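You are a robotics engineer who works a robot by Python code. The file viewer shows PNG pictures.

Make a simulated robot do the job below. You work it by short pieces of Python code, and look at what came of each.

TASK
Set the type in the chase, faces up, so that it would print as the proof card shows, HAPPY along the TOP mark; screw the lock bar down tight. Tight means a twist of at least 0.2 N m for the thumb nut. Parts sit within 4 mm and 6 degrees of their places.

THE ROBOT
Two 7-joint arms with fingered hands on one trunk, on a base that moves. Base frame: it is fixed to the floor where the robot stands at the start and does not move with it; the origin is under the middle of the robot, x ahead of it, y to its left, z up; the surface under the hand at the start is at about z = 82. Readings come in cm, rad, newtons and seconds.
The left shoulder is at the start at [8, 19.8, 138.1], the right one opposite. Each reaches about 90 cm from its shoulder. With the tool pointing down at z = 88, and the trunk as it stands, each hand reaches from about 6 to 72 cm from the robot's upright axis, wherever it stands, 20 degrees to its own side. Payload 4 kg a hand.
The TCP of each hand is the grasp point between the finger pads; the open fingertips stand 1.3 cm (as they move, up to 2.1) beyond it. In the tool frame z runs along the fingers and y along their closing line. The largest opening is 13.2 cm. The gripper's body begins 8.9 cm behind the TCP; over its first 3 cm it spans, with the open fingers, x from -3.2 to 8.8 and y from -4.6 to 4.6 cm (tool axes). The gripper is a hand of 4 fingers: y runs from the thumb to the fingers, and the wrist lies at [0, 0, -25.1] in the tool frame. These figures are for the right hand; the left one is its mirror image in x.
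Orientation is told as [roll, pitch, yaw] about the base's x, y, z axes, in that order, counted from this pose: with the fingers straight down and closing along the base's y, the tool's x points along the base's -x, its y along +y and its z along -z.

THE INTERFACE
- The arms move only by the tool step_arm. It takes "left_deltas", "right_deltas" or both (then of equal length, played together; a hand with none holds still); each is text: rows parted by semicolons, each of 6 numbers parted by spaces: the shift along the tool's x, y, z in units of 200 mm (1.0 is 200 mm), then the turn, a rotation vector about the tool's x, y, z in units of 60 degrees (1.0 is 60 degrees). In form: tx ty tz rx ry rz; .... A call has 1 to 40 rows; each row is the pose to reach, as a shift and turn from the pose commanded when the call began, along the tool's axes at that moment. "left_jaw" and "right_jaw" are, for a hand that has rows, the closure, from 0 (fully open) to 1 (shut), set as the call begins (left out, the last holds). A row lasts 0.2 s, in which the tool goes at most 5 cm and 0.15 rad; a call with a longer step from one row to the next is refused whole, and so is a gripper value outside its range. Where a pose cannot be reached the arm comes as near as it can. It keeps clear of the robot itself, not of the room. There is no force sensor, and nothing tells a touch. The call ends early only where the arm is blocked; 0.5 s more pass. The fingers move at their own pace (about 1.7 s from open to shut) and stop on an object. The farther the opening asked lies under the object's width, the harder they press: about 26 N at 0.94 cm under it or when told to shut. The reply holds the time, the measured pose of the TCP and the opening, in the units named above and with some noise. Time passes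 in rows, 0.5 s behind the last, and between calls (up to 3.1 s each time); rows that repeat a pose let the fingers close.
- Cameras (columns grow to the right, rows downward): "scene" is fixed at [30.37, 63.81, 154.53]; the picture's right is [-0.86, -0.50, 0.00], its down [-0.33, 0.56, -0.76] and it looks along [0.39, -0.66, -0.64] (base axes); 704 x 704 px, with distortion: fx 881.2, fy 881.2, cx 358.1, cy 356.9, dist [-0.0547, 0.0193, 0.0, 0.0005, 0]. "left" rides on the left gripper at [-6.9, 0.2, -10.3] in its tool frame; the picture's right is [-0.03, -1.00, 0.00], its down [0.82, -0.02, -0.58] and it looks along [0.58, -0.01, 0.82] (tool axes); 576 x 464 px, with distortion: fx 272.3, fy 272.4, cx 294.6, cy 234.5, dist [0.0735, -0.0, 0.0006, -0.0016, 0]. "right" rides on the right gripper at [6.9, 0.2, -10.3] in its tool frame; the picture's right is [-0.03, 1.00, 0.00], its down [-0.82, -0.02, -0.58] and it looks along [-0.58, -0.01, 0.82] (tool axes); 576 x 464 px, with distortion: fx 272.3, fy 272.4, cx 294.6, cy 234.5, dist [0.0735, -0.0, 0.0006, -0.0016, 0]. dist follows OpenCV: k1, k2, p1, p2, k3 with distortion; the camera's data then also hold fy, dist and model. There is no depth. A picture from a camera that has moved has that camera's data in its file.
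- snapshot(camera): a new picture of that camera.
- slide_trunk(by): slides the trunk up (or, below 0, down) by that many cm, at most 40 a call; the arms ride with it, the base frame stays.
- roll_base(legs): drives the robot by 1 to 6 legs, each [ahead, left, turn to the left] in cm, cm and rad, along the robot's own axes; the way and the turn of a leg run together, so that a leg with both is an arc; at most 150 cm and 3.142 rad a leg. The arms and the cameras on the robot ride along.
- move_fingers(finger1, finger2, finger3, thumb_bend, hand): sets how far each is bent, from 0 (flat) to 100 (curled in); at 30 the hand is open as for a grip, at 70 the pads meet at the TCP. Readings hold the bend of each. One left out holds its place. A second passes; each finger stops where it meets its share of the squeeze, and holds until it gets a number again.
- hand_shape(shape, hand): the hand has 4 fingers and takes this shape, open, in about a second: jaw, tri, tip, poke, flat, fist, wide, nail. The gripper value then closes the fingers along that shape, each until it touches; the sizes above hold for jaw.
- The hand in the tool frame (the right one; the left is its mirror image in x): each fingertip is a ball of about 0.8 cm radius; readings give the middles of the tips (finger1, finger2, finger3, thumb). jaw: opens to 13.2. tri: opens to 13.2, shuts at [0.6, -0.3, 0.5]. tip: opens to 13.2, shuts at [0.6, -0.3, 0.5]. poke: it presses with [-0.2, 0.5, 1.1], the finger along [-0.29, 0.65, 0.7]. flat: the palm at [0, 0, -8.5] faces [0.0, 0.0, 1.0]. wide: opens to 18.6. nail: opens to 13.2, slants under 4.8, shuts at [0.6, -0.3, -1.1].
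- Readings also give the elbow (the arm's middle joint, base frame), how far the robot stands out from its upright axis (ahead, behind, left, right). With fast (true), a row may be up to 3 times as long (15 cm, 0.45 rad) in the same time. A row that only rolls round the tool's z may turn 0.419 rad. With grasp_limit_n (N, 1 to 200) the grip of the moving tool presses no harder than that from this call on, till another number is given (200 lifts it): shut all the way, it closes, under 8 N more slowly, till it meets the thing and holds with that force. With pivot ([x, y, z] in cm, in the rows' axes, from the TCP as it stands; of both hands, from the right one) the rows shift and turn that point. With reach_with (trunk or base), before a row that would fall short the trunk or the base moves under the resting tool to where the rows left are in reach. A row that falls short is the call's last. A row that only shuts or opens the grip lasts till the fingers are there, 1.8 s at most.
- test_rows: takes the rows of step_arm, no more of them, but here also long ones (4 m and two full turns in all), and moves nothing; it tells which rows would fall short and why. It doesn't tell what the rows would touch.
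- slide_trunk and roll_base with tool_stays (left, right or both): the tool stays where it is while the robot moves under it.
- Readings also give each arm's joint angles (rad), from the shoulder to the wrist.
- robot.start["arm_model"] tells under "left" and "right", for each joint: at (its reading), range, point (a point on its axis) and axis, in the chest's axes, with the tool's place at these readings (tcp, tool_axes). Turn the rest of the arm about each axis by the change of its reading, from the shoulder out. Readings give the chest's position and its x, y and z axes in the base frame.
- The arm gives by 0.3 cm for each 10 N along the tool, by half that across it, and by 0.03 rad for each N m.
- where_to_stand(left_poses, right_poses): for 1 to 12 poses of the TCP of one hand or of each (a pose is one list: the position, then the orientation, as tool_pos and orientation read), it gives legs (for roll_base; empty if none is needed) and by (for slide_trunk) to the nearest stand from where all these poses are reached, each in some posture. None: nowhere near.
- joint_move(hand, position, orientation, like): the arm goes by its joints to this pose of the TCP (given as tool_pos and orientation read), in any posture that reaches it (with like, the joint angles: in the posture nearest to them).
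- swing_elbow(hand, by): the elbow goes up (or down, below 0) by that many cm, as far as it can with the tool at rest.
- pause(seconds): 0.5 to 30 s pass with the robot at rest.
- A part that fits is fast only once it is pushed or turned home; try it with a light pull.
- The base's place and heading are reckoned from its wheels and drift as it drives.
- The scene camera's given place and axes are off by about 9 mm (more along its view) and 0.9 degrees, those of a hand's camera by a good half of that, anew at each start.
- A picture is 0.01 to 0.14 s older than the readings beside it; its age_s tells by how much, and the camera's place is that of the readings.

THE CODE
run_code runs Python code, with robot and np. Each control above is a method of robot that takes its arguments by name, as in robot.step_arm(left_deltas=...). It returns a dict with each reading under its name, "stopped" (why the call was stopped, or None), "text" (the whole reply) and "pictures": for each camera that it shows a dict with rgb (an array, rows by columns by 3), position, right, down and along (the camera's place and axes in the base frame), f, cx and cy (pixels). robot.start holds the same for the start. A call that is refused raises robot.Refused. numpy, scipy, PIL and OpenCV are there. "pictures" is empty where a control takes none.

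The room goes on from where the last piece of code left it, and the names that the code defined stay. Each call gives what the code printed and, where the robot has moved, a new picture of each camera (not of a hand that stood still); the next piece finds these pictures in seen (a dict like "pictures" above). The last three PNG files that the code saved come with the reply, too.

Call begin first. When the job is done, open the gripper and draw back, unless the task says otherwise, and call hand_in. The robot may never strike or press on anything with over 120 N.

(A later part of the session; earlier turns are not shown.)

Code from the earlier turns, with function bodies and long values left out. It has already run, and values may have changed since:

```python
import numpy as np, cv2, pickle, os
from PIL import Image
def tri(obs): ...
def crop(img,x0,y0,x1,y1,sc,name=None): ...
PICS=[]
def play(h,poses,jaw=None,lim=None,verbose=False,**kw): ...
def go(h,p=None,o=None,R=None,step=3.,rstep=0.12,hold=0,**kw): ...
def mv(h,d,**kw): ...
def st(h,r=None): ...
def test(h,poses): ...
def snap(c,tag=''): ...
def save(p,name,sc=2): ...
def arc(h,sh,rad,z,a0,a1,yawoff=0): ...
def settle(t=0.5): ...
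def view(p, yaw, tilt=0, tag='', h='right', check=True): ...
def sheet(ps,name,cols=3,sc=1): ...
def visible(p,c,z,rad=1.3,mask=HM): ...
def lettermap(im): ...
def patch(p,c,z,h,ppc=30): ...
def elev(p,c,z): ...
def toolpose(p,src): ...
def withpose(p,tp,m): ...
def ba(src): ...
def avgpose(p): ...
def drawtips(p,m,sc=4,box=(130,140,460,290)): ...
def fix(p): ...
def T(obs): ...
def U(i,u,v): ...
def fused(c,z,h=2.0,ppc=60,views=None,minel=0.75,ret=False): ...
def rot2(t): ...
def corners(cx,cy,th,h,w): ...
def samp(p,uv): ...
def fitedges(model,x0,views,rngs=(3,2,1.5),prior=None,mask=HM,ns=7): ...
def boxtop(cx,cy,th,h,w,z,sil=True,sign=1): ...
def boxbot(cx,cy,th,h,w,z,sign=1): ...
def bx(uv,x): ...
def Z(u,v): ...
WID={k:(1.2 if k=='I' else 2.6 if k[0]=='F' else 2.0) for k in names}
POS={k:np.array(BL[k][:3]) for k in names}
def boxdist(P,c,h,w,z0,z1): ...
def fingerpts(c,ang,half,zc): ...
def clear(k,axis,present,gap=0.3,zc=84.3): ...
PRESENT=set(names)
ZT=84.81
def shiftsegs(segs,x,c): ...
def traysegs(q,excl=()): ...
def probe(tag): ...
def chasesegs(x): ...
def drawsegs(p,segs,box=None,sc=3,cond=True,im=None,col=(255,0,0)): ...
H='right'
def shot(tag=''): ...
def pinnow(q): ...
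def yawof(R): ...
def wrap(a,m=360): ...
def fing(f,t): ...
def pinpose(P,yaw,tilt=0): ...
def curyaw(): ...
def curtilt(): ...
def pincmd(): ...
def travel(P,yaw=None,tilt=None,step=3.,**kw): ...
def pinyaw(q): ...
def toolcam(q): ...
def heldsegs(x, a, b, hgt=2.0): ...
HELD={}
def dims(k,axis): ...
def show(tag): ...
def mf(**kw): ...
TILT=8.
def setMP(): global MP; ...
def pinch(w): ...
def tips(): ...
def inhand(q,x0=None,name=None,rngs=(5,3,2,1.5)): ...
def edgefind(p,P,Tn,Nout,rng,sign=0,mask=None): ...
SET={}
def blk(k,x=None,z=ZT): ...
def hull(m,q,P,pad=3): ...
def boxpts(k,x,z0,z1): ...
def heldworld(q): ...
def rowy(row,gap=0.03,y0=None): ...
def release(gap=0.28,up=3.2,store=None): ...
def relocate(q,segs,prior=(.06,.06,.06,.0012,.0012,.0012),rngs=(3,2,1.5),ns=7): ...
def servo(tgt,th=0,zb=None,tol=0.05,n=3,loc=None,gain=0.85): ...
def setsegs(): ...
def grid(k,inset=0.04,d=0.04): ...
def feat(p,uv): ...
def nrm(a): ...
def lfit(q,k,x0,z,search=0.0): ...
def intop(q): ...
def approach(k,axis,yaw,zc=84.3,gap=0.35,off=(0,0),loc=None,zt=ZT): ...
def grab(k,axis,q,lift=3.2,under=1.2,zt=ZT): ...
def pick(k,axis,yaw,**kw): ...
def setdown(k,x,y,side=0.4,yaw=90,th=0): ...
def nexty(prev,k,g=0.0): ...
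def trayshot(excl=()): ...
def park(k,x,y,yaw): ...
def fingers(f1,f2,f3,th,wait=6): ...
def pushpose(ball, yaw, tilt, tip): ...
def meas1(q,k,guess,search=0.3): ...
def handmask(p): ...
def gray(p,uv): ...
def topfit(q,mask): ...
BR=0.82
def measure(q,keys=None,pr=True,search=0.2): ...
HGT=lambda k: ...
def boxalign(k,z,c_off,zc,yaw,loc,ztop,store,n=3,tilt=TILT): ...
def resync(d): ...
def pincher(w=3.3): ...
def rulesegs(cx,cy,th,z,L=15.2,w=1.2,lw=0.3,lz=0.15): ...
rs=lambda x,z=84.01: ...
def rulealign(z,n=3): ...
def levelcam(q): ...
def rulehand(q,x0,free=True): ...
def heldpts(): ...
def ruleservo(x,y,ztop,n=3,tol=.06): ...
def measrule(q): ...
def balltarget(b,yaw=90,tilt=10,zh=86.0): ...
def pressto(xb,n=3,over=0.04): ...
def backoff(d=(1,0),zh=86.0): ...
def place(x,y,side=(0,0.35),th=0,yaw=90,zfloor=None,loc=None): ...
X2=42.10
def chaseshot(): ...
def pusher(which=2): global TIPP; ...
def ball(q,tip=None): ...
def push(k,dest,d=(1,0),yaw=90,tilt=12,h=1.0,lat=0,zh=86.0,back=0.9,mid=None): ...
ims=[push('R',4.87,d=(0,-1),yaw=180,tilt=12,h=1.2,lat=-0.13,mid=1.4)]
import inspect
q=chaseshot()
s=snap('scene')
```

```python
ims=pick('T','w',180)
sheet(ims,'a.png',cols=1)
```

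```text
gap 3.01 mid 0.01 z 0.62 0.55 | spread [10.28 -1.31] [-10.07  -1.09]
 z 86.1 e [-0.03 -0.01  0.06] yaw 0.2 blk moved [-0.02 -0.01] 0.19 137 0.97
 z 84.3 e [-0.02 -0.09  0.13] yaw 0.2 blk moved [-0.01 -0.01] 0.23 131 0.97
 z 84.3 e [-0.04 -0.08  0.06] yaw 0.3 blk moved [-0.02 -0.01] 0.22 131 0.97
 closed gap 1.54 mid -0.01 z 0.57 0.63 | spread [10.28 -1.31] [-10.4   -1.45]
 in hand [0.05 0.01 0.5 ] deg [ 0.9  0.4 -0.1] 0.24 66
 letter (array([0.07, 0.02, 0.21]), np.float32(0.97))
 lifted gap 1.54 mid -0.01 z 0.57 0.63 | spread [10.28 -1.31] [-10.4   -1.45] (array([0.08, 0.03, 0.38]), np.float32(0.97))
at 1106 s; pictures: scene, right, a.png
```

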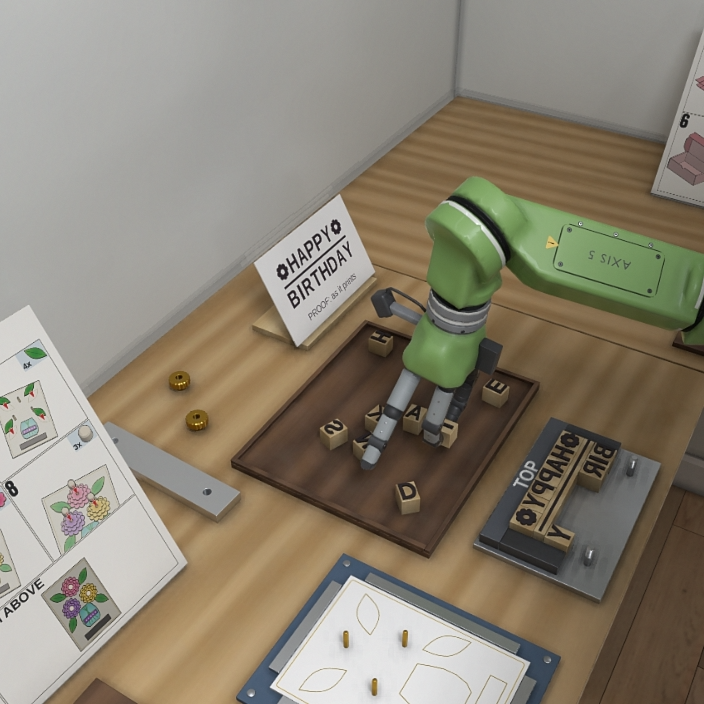

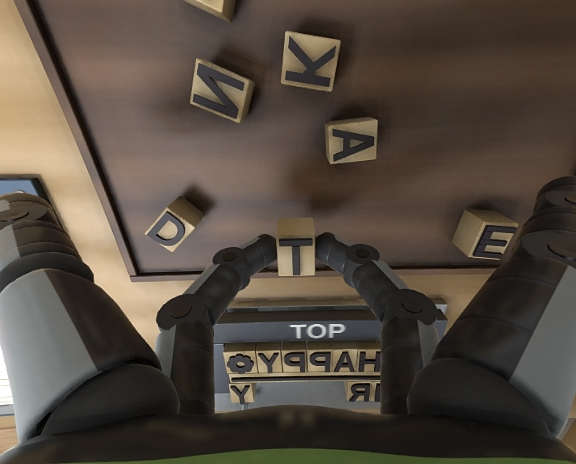

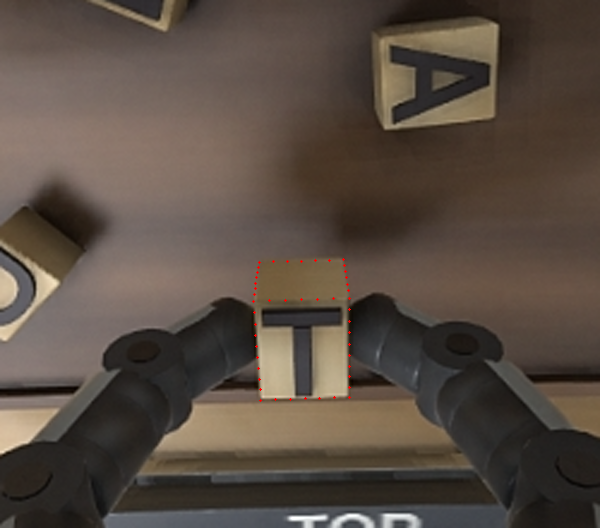

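```python
print(X2)
q=place(X2-.03,0.15,side=(-.35,0),yaw=180)
Image.fromarray(crop(q['rgb'],170,110,420,330,3)).save('a.png')
```

```text
42.1
  servo e [ 0.03 -0.11  0.05] yaw -0.0 vis-cmd [ 0.08  0.13 -0.05] 0.21 87 held [0.11 0.02 0.1 ] 0.94
  servo e [-0.02  0.02 -0.03] yaw 0.0 vis-cmd [ 0.11  0.09 -0.01] 0.2 85 held [0.11 0.02 0.05] 0.94
  servo e [ 0.03  0.13 -0.05] yaw 0.1 vis-cmd [ 0.05 -0.02  0.01] 0.14 80 held [0.11 0.02 0.08] 0.95
  servo e [ 0.05 -0.09  0.08] yaw 0.1 vis-cmd [ 0.03  0.07 -0.07] 0.18 66 held [0.1  0.02 0.11] 0.94
  servo e [-0.02  0.04  0.04] yaw -0.0 vis-cmd [ 0.07  0.01 -0.1 ] 0.15 69 held [0.11 0.02 0.22] 0.95
 down [41.98  0.16 82.84] 0.0 [0.1  0.02 0.12] 0.94
at 1116 s; pictures: scene, right, a.png
```

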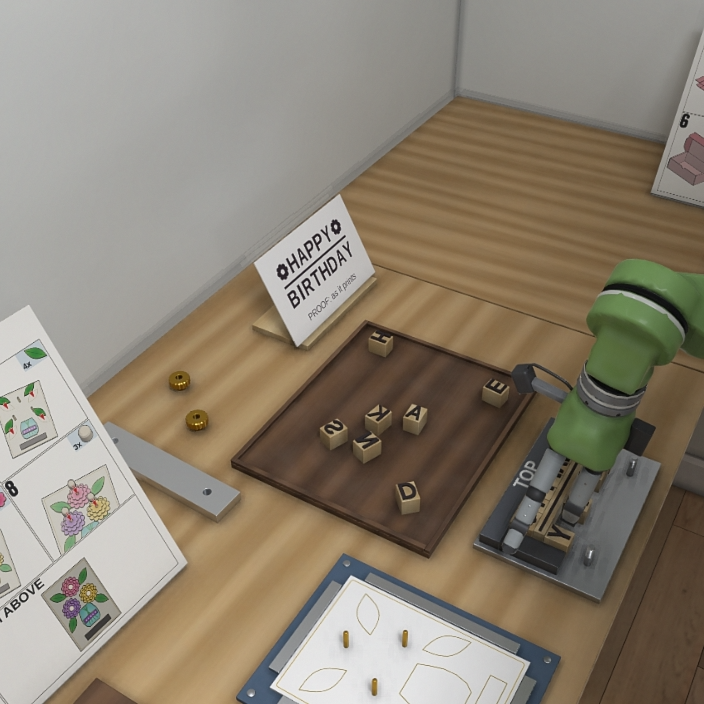

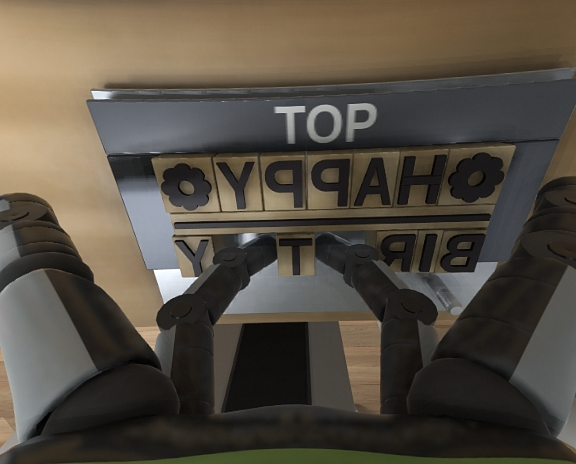

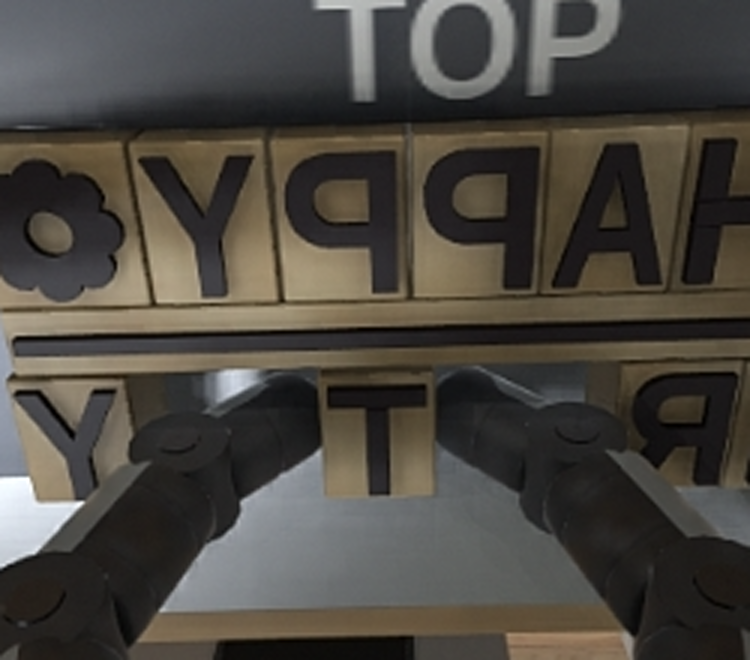

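```python
release(gap=.2)
q=chaseshot(); measure(q,['T','R','Y1'])
pusher(3)
im=push('T',-(SET['R'][1]+2.0),d=(0,-1),yaw=180,tilt=12,h=1.2,lat=-0.13,mid=1.4)
q=chaseshot(); measure(q,['B','I','R','T','Y1'])
Image.fromarray(crop(q['rgb'],130,110,460,330,3)).save('a.png')
```

```text
open gap 2.55 mid -0.03 z 0.53 0.61 | spread [10.28 -1.31] [-10.38  -1.38]
   T [41.99  0.15] 1.0 d [ 0.01 -0.  ] ncc 0.97
   R [42.1  -4.87] -0.7 d [0.   0.01] ncc 0.96
   Y1 [42.08  5.33] 0.3 d [-0.   -0.02] ncc 0.96
[-1.82 -2.12 -4.38] [-1.84 -3.35  0.45]
  mid T [41.95 -1.06] 5.3 ncc 0.91 lat -0.12 gap 0.79 z 1.16
  push T [41.98 -2.59] 5.0 ncc 0.92 rem 0.28 ball rem 0.25 lat -0.07 z 1.06
  push T [41.97 -2.8 ] 4.0 ncc 0.91 rem 0.06 ball rem 0.03 lat -0.03 z 1.01
  push T [41.88 -2.89] 1.4 ncc 0.91 rem -0.02 ball rem -0.09 lat -0.06 z 1.08
  after T [41.94 -2.87] 0.1 0.97
   B [41.99 -8.09] 0.2 d [-0.01  0.  ] ncc 0.98
   I [42.04 -6.46] 0.4 d [-0.02  0.  ] ncc 0.97
   R [42.09 -4.86] 0.1 d [-0.01  0.  ] ncc 0.96
   T [41.94 -2.87] 0.2 d [-0. -0.] ncc 0.97
   Y1 [42.09  5.34] 0.5 d [0.   0.01] ncc 0.93
at 1145 s; pictures: scene, right, a.png
```

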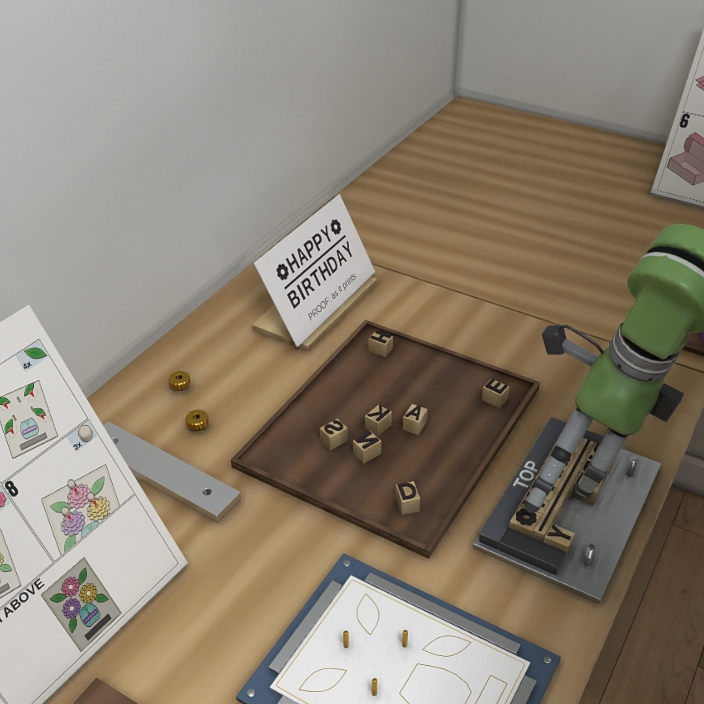

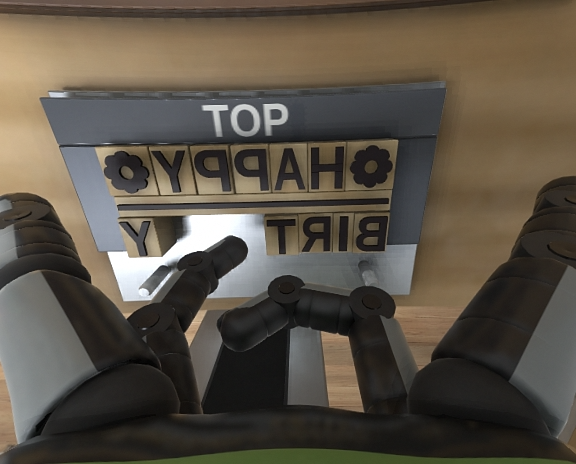

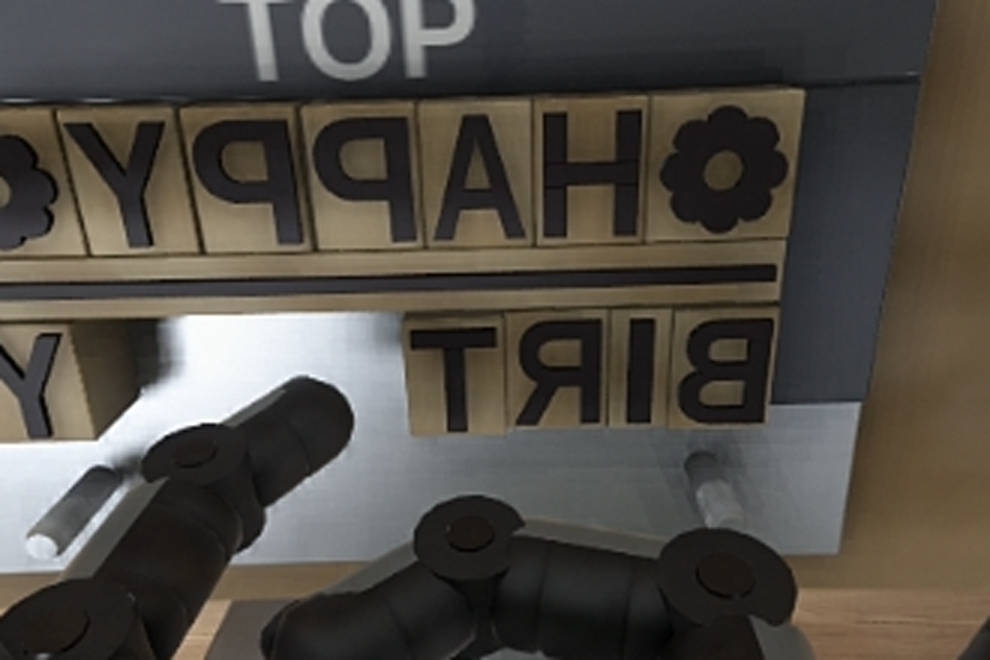

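```python
pincher()
ims=pick('A2','h',np.degrees(POS['A2'][2])+90)
sheet(ims,'a.png',cols=1); print(HELD['up'])
```

```text
gap 3.35 mid -0.00 z 0.54 0.54 | spread [10.28 -1.31] [-10.43  -1.34]
 z 86.1 e [-0.1  -0.08  0.07] yaw -0.1 blk moved [ 0.01 -0.01] 0.22 108 0.93
 z 86.1 e [ 0.01 -0.05  0.02] yaw -0.1 blk moved [ 0.01 -0.01] 0.17 108 0.93
 z 84.3 e [0.1  0.05 0.11] yaw 0.1 blk moved [ 0.01 -0.  ] 0.18 86 0.91
 z 84.3 e [ 0.04 -0.    0.01] yaw 0.2 blk moved [ 0.02 -0.  ] 0.15 87 0.9
 closed gap 2.16 mid 0.08 z 0.58 0.59 | spread [10.28 -1.31] [-10.43  -1.4 ]
 in hand [0.   0.07 0.44] deg [0.5 0.4 0. ] 0.18 69
 letter (array([0.02, 0.07, 0.26]), np.float32(0.9))
 lifted gap 2.16 mid 0.08 z 0.58 0.59 | spread [10.28 -1.31] [-10.43  -1.4 ] (array([ 0.02,  0.07, -0.11]), np.float32(0.9))
-89.79369263385617
at 1165 s; pictures: scene, right, a.png
```

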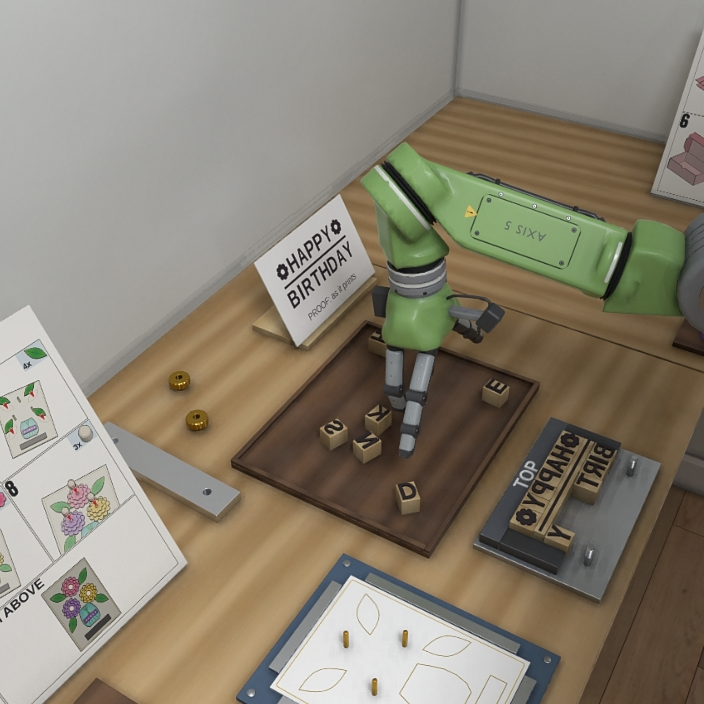

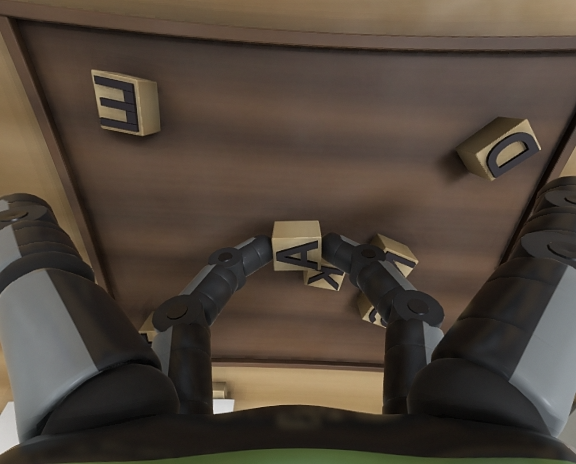

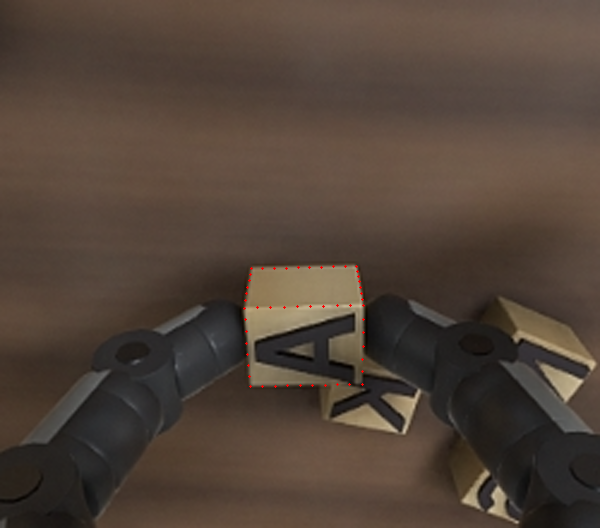

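```python
q=place(39.3,2.65,side=(0,0),yaw=90)
Image.fromarray(crop(q['rgb'],130,110,460,330,3)).save('a.png')
```

```text
servo e [-0.03 -0.04  0.01] yaw -0.1 vis-cmd [ 0.1   0.04 -0.01] 0.2 75 held [ 0.01  0.07 -0.18] 0.95
  servo e [ 0.12  0.03 -0.03] yaw -0.1 vis-cmd [-0.04 -0.04  0.03] 0.19 73 held [ 0.01  0.07 -0.18] 0.95
  servo e [-0.02 -0.01  0.01] yaw -0.0 vis-cmd [-0.01 -0.02  0.01] 0.15 72 held [ 0.01  0.07 -0.15] 0.95
 down [39.39  2.71 82.74] 0.1 [ 0.03  0.07 -0.12] 0.95
at 1174 s; pictures: scene, right, a.png
```

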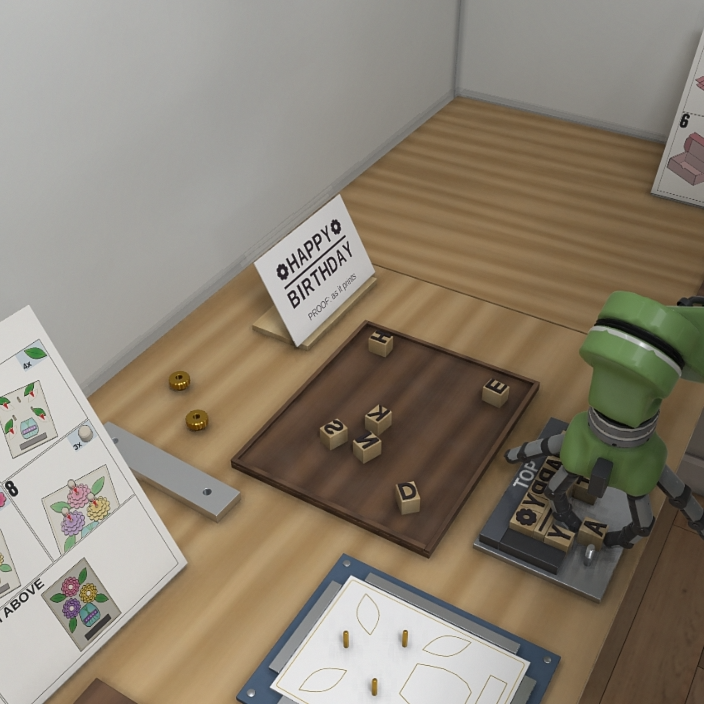

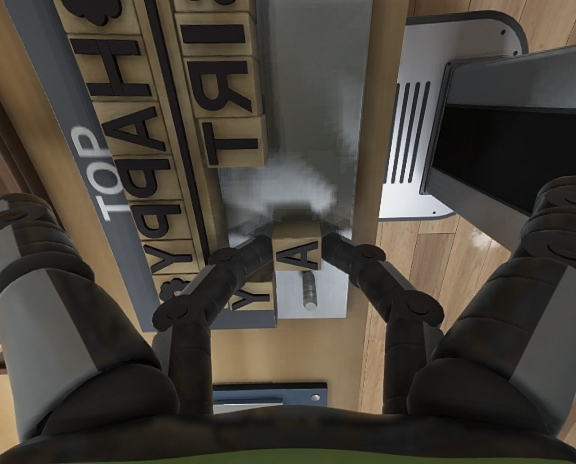

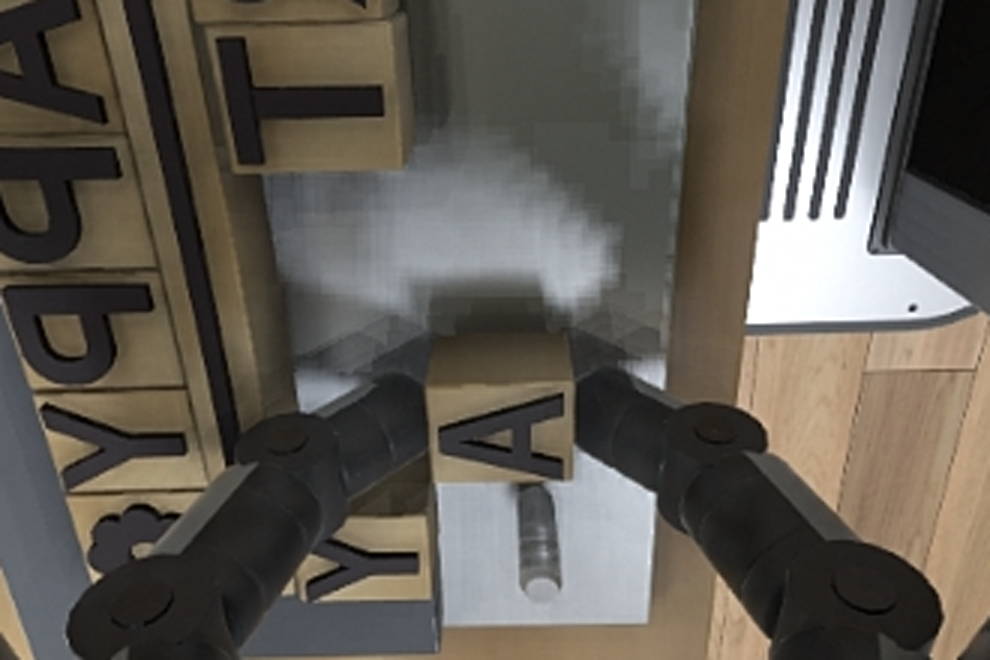

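```python
release(gap=.2)
pusher(2)
im=push('A2',X2,tilt=10,h=1.2,lat=0.0,mid=0.9)
q=chaseshot(); measure(q,['T','A2','Y1'])
Image.fromarray(crop(q['rgb'],130,110,460,330,3)).save('a.png')
```

```text
open gap 2.56 mid -0.03 z 0.66 0.63 | spread [10.28 -1.31] [-10.12  -1.03]
[-1.82  3.37  0.46] [-1.78  2.12 -4.36]
  mid A2 [40.27  2.65] 1.5 ncc 0.93 lat -0.16 gap 0.77 z 1.36
  push A2 [41.64  2.7 ] 2.4 ncc 0.92 rem 0.46 ball rem 0.39 lat -0.2 z 1.23
  push A2 [42.08  2.8 ] -0.2 ncc 0.93 rem 0.02 ball rem -0.17 lat -0.23 z 1.28
  after A2 [42.11  2.75] 0.1 0.97
   T [41.96 -2.9 ] 0.6 d [ 0.03 -0.03] ncc 0.97
   A2 [42.1   2.75] 0.1 d [-0. -0.] ncc 0.97
at 1203 s; pictures: scene, right, a.png
```

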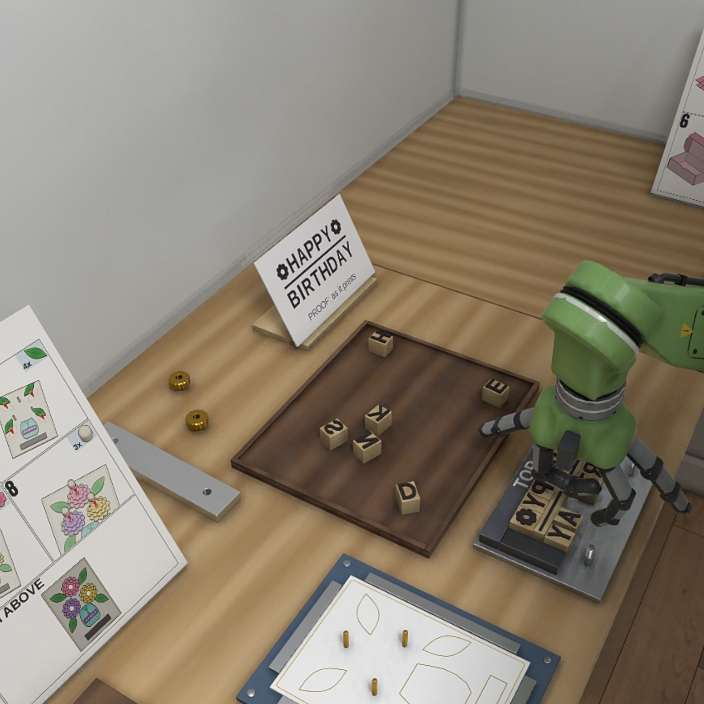

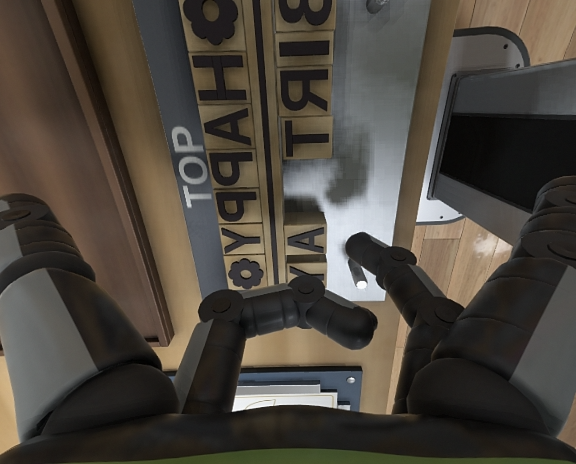

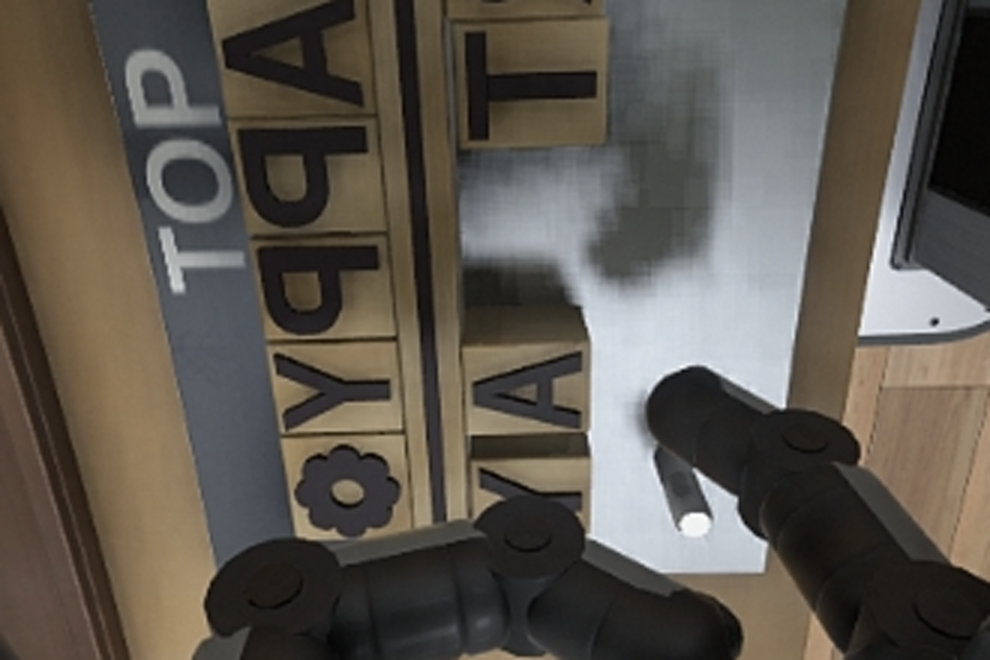

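```python
print(BR)
im=push('T',X2,tilt=10,h=1.2,lat=0.0)
travel([*pincmd()[:2],87.5])
travel([42,1,87.5],180,12); settle()
im=push('A2',SET['Y1'][1]-2.0+0.02,d=(0,1),yaw=180,tilt=12,h=1.2,lat=0.13)
q=chaseshot(); measure(q,['B','I','R','T','A2','Y1'])
Image.fromarray(crop(q['rgb'],130,110,460,330,3)).save('a.png')
```

```text
0.82
  push T [41.95 -2.91] -0.2 ncc 0.96 rem 0.15 ball rem 0.22 lat -0.14 z 1.19
  push T [42.02 -2.88] -0.7 ncc 0.96 rem 0.08 ball rem 0.04 lat -0.11 z 1.18
  push T [42.04 -2.89] -0.3 ncc 0.97 rem 0.06 ball rem 0.03 lat -0.15 z 1.26
  after T [42.05 -2.88] 0.4 0.97
  push A2 [42.08  3.02] -0.1 ncc 0.96 rem 0.33 ball rem 0.33 lat 0.02 z 1.11
  push A2 [42.08  3.35] -0.3 ncc 0.96 rem 0.01 ball rem -0.01 lat 0.01 z 1.23
  after A2 [42.09  3.34] 0.2 0.96
   I [42.05 -6.46] 0.6 d [ 0.01 -0.  ] ncc 0.9
   R [42.07 -4.86] 0.1 d [-0.02  0.  ] ncc 0.96
   T [42.05 -2.87] -0.1 d [0.   0.01] ncc 0.94
   A2 [42.1   3.34] 0.2 d [0.01 0.  ] ncc 0.96
   Y1 [42.09  5.35] 0.2 d [0.01 0.01] ncc 0.97
at 1230 s; pictures: scene, right, a.png
```

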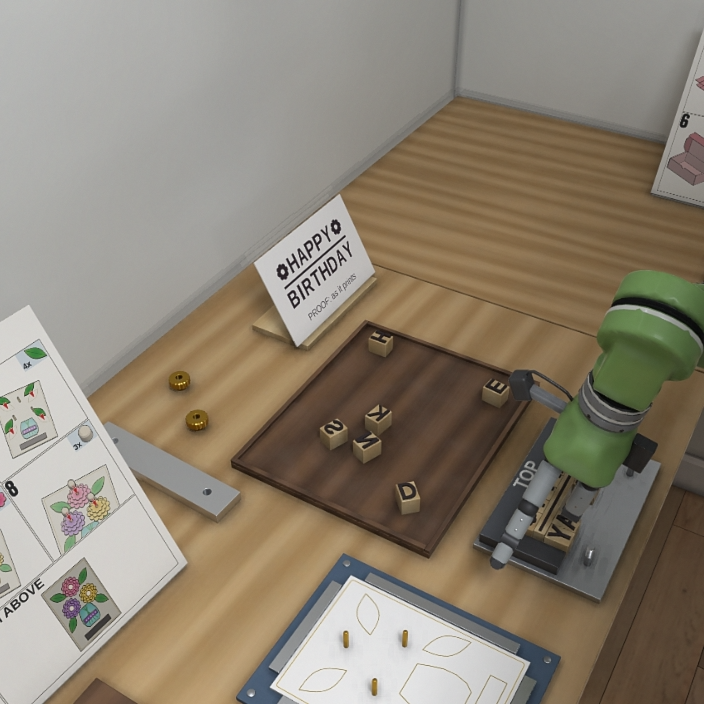

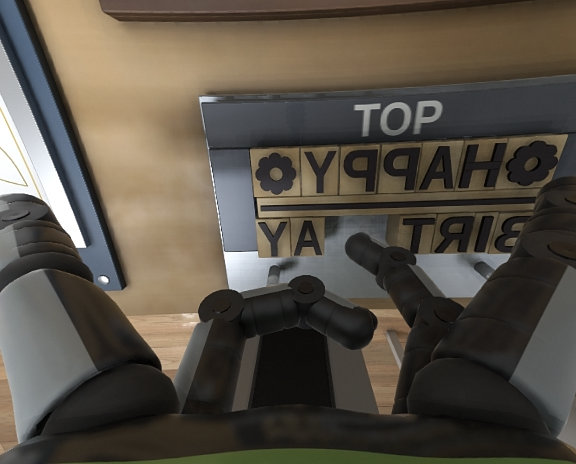

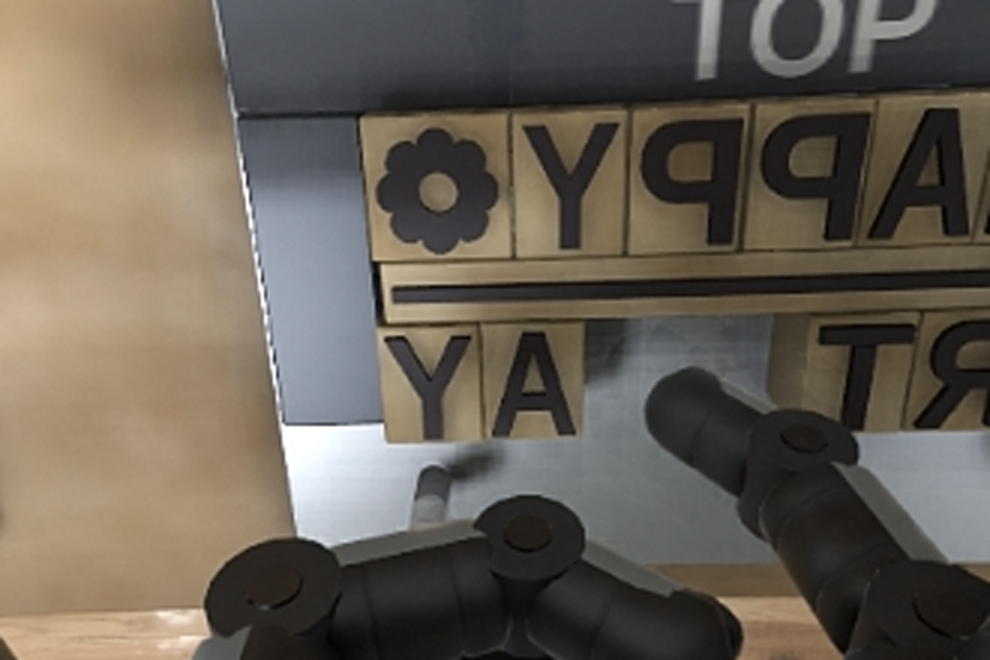

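```python
pincher()
th=POS['D'][2]
ims=pick('D','w',np.degrees(th)-180,off=-0.45*np.array([np.cos(th),np.sin(th)]))
sheet(ims,'a.png',cols=1); print(HELD['up'],HELD['x'])
```

```text
gap 3.10 mid -0.07 z 0.61 0.56 | spread [10.28 -1.31] [-10.46  -1.39]
 z 86.1 e [ 0.03 -0.08  0.16] yaw -1.3 blk moved [ 0.01 -0.01] 0.16 76 0.97
 z 86.1 e [0.   0.   0.01] yaw 0.3 blk moved [ 0.01 -0.01] 0.16 76 0.97
 z 84.3 e [ 0.07 -0.02 -0.04] yaw 0.3 blk moved [ 0.02 -0.01] 0.2 51 0.97
 closed gap 1.59 mid -0.04 z 0.58 0.64 | spread [10.28 -1.31] [-10.38  -1.41]
 in hand [-0.36 -0.03  0.35] deg [ 0.8 -0.2  0.8] 0.19 67
 letter (array([-0.35, -0.02,  0.16]), np.float32(0.97))
 lifted gap 1.59 mid -0.04 z 0.58 0.64 | spread [10.28 -1.31] [-10.38  -1.41] (array([-0.36, -0.03,  0.08]), np.float32(0.97))
-179.68097238973724 [-0.356 -0.026  0.386  0.     0.     0.001]
at 1251 s; pictures: scene, right, a.png
```

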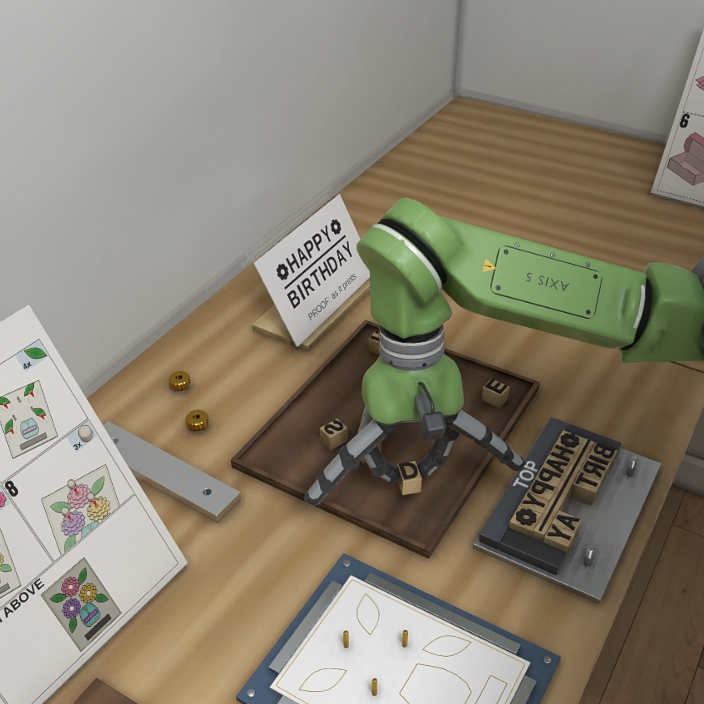

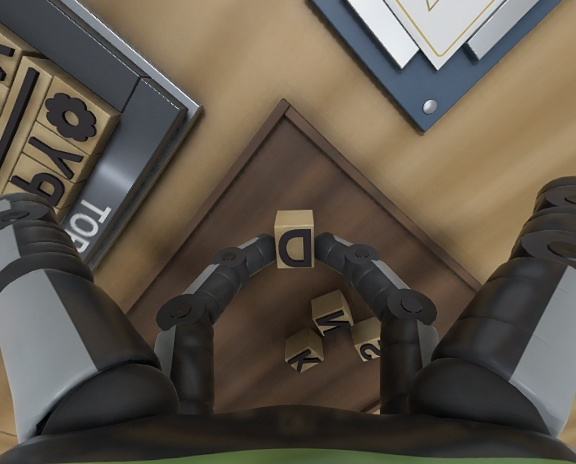

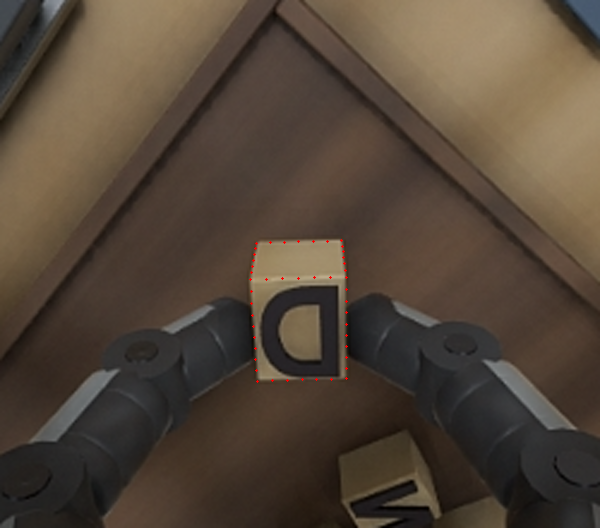

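```python
travel([*pincmd()[:2],89]); travel([50,3,89],70); 
q=place(39.95,1.27,side=(-.75,-.12),yaw=180)
print(pinnow(q))
Image.fromarray(crop(q['rgb'],170,110,420,330,3)).save('a.png')
```

```text
servo e [-0.38 -0.01  0.06] yaw 0.1 vis-cmd [ 0.02 -0.02 -0.06] 0.22 108 held [-0.36 -0.02  0.02] 0.94
  servo e [-0.06  0.03  0.02] yaw 0.7 vis-cmd [ 0.02 -0.05 -0.06] 0.2 108 held [-0.36 -0.02 -0.6 ] 0.93
  servo e [-0.03 -0.06 -0.01] yaw -0.5 vis-cmd [ 0.01  0.04 -0.04] 0.15 63 held [-0.35 -0.02  0.44] 0.94
  servo e [ 0.19 -0.01  0.01] yaw -0.5 vis-cmd [-0.11  0.07 -0.06] 0.17 75 held [-0.35 -0.02  0.47] 0.94
  servo e [ 0.02  0.01 -0.03] yaw 0.0 vis-cmd [-0.11  0.05 -0.02] 0.17 79 held [-0.36 -0.02  0.35] 0.95
 down [39.94  1.26 82.9 ] -0.3 [-0.36 -0.02  0.25] 0.95
[39.589  1.227 84.516]
at 1268 s; pictures: scene, right, a.png
```

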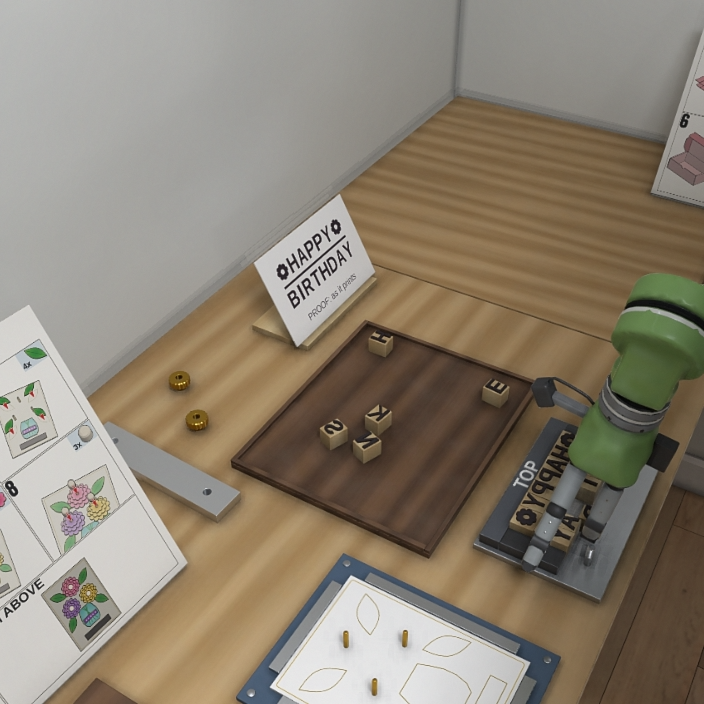

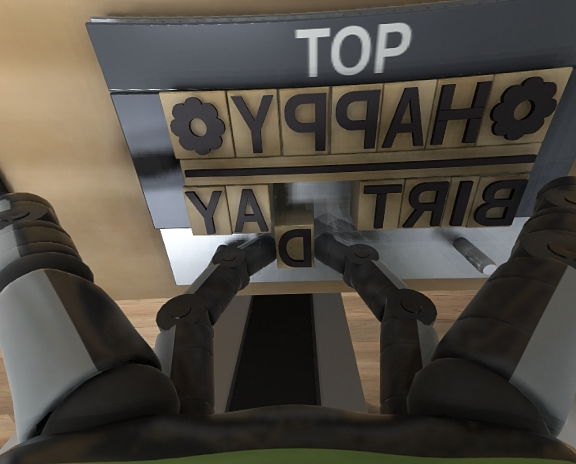

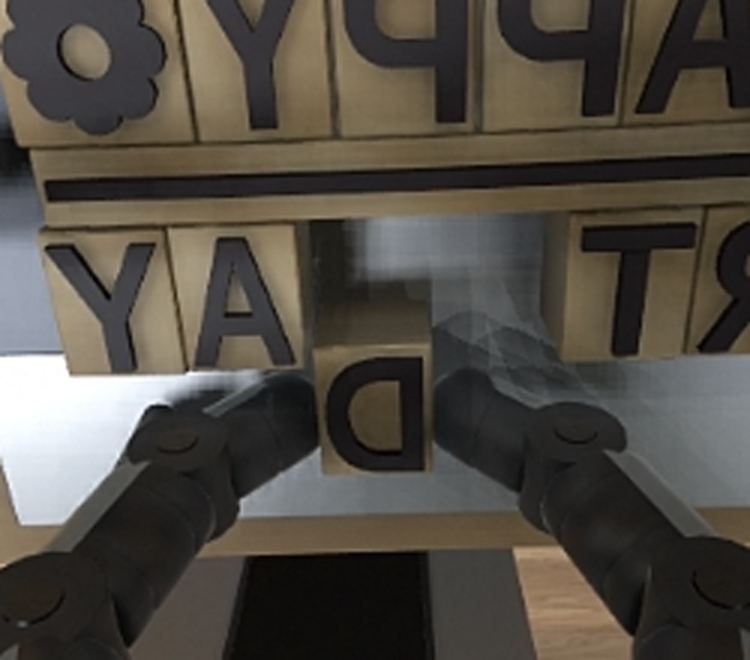

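```python
travel(pincmd()+[0,0.07,-0.13],step=.05); settle()
q=chaseshot(); u=intop(q); w=heldworld(q); print(np.round(w[0],2),round(w[2],1),*u,pinnow(q)-pincmd(),tips()); HELD['q']=q
Image.fromarray(crop(q['rgb'],220,170,370,290,6)).save('a.png')
```

```text
[40.08  1.3  82.8 ] -0.0 [-0.33 -0.01  0.48] 0.95 [0.078 0.036 0.107] gap 1.59 mid -0.04 z 0.58 0.64 | spread [10.28 -1.31] [-10.38  -1.41]
at 1269 s; pictures: scene, a.png
```

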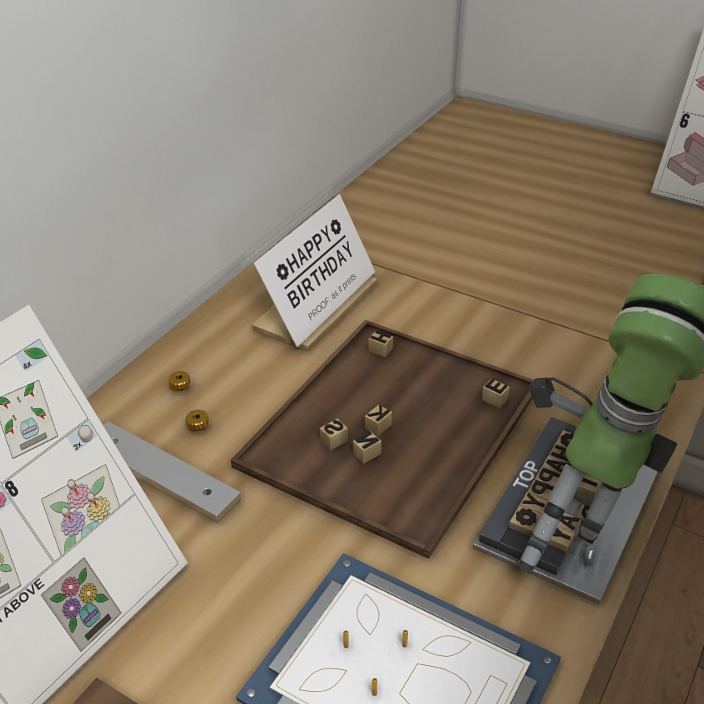

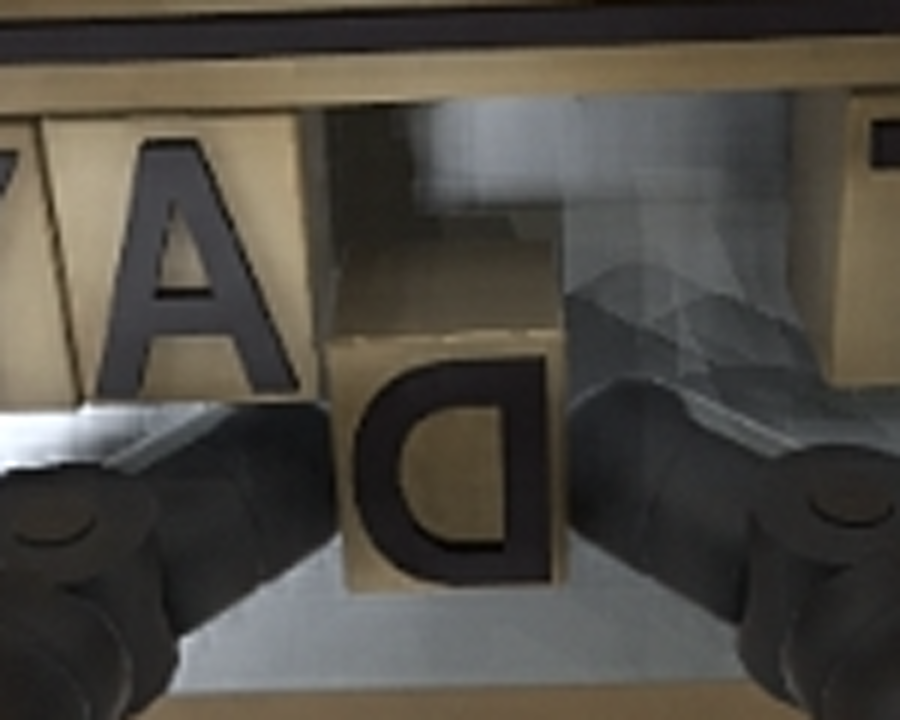

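```python
travel(pincmd()+[0,0.06,0],step=.05); settle()
q=chaseshot(); u=intop(q); w=heldworld(q); print(np.round(w[0],2),round(w[2],1),*u); HELD['q']=q
release(gap=.15)
q=chaseshot(); measure(q,['T','D','A2','Y1']); i1=crop(q['rgb'],170,110,420,330,2.4)
pusher(2)
travel([41,1,88.5],90,10)
im=push('D',X2,tilt=10,h=1.2,lat=0.0,mid=0.9)
q=chaseshot(); measure(q,['T','D','A2','Y1'])
sheet([i1,crop(q['rgb'],170,110,420,330,2.4)],'a.png',cols=2)
```

```text
[40.04  1.38 82.76] -0.5 [-0.3   0.01 -0.01] 0.96
 open gap 1.94 mid 0.01 z 0.60 0.64 | spread [10.28 -1.31] [-10.49  -1.38]
   T [42.06 -2.87] 0.0 d [0.01 0.  ] ncc 0.98
   D [40.05  1.34] -2.3 d [ 0.01 -0.03] ncc 0.97
   A2 [42.07  3.34] -0.6 d [-0.03 -0.  ] ncc 0.94
   Y1 [42.09  5.37] 0.5 d [-0.01  0.02] ncc 0.96
[-1.83  3.34  0.41] [-1.81  2.22 -4.43]
  mid D [40.95  1.29] -3.2 ncc 0.95 lat 0.05 gap 0.79 z 1.2
  push D [41.89  1.32] -2.8 ncc 0.95 rem 0.21 ball rem 0.18 lat 0.06 z 1.24
  push D [42.11  1.32] -2.0 ncc 0.95 rem -0.01 ball rem -0.06 lat 0.13 z 1.19
  after D [42.12  1.31] -1.9 0.96
   T [42.05 -2.89] 0.5 d [-0.01 -0.02] ncc 0.98
   D [42.11  1.31] -1.9 d [-0. -0.] ncc 0.96
   A2 [42.1   3.32] 0.3 d [ 0.03 -0.02] ncc 0.97
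at 1301 s; pictures: scene, right, a.png
```

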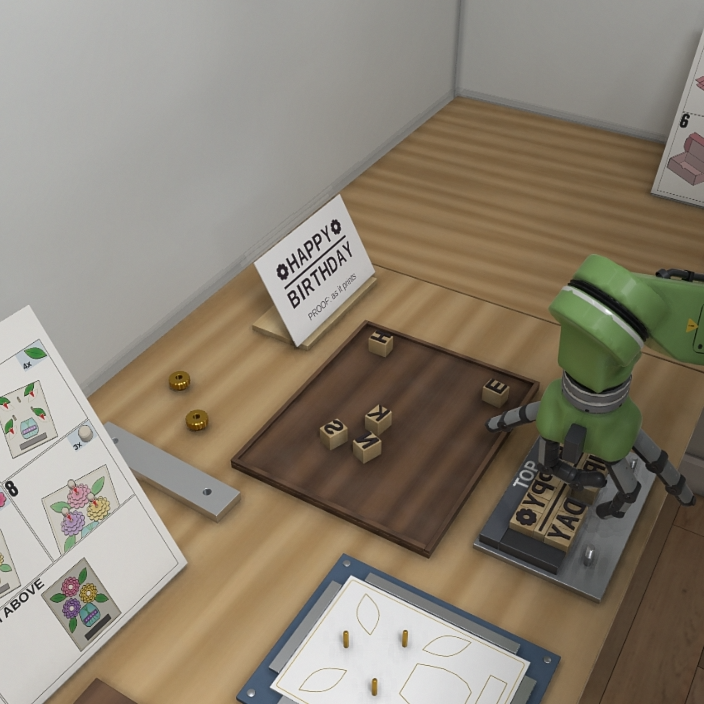

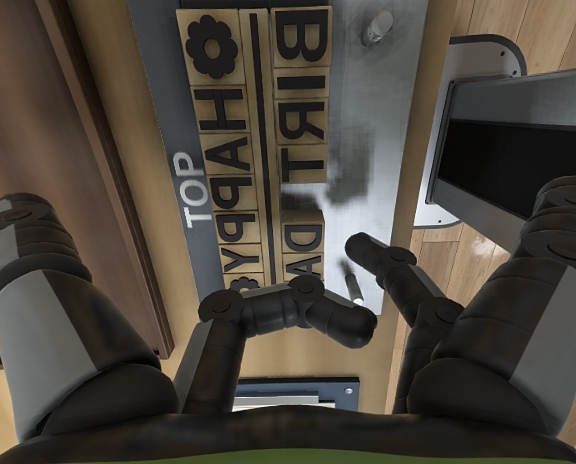

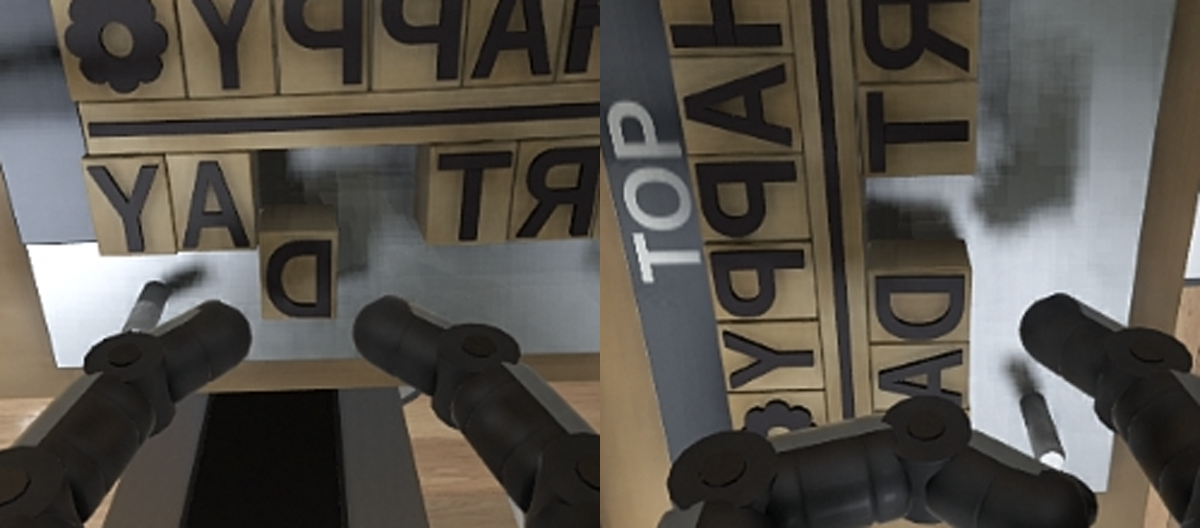

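```python
pincher()
travel([55,-7,89.5],40,TILT)
print(test(H,[pinpose([73.2,-13.2,88.5],0,TILT),pinpose([73.2,-13.2,84.3],0,TILT)]))
travel([66,-12,89.5],0,TILT); settle()
q=trayshot(); print(lfit(q,'H2',POS['H2'],ZT,0.2), lfit(q,'H2',POS['H2']+[0,0,np.pi],ZT,0.2))
Image.fromarray(crop(q['rgb'],130,110,460,330,3)).save('a.png')
```

```text
{'stopped': None, 'text': 'every row is in reach\nright fingertips at the last pose, as now bent (base frame): [[69.9, -2.8, 86.5], [73.2, -9.7, 84.2], [73.2, -16.6, 84.1], [69.9, -23.4, 86.4]]', 'every row is in reach': '', 'right fingertips at the last pose, as now bent (base frame)': [[69.9, -2.8, 86.5], [73.2, -9.7, 84.2], [73.2, -16.6, 84.1], [69.9, -23.4, 86.4]], 'pictures': {}}
(array([ 73.2  , -13.259,  -0.002]), np.float32(0.9675242)) (array([ 73.201, -13.274,   3.137]), np.float32(0.90834063))
at 1310 s; pictures: scene, right, a.png
```

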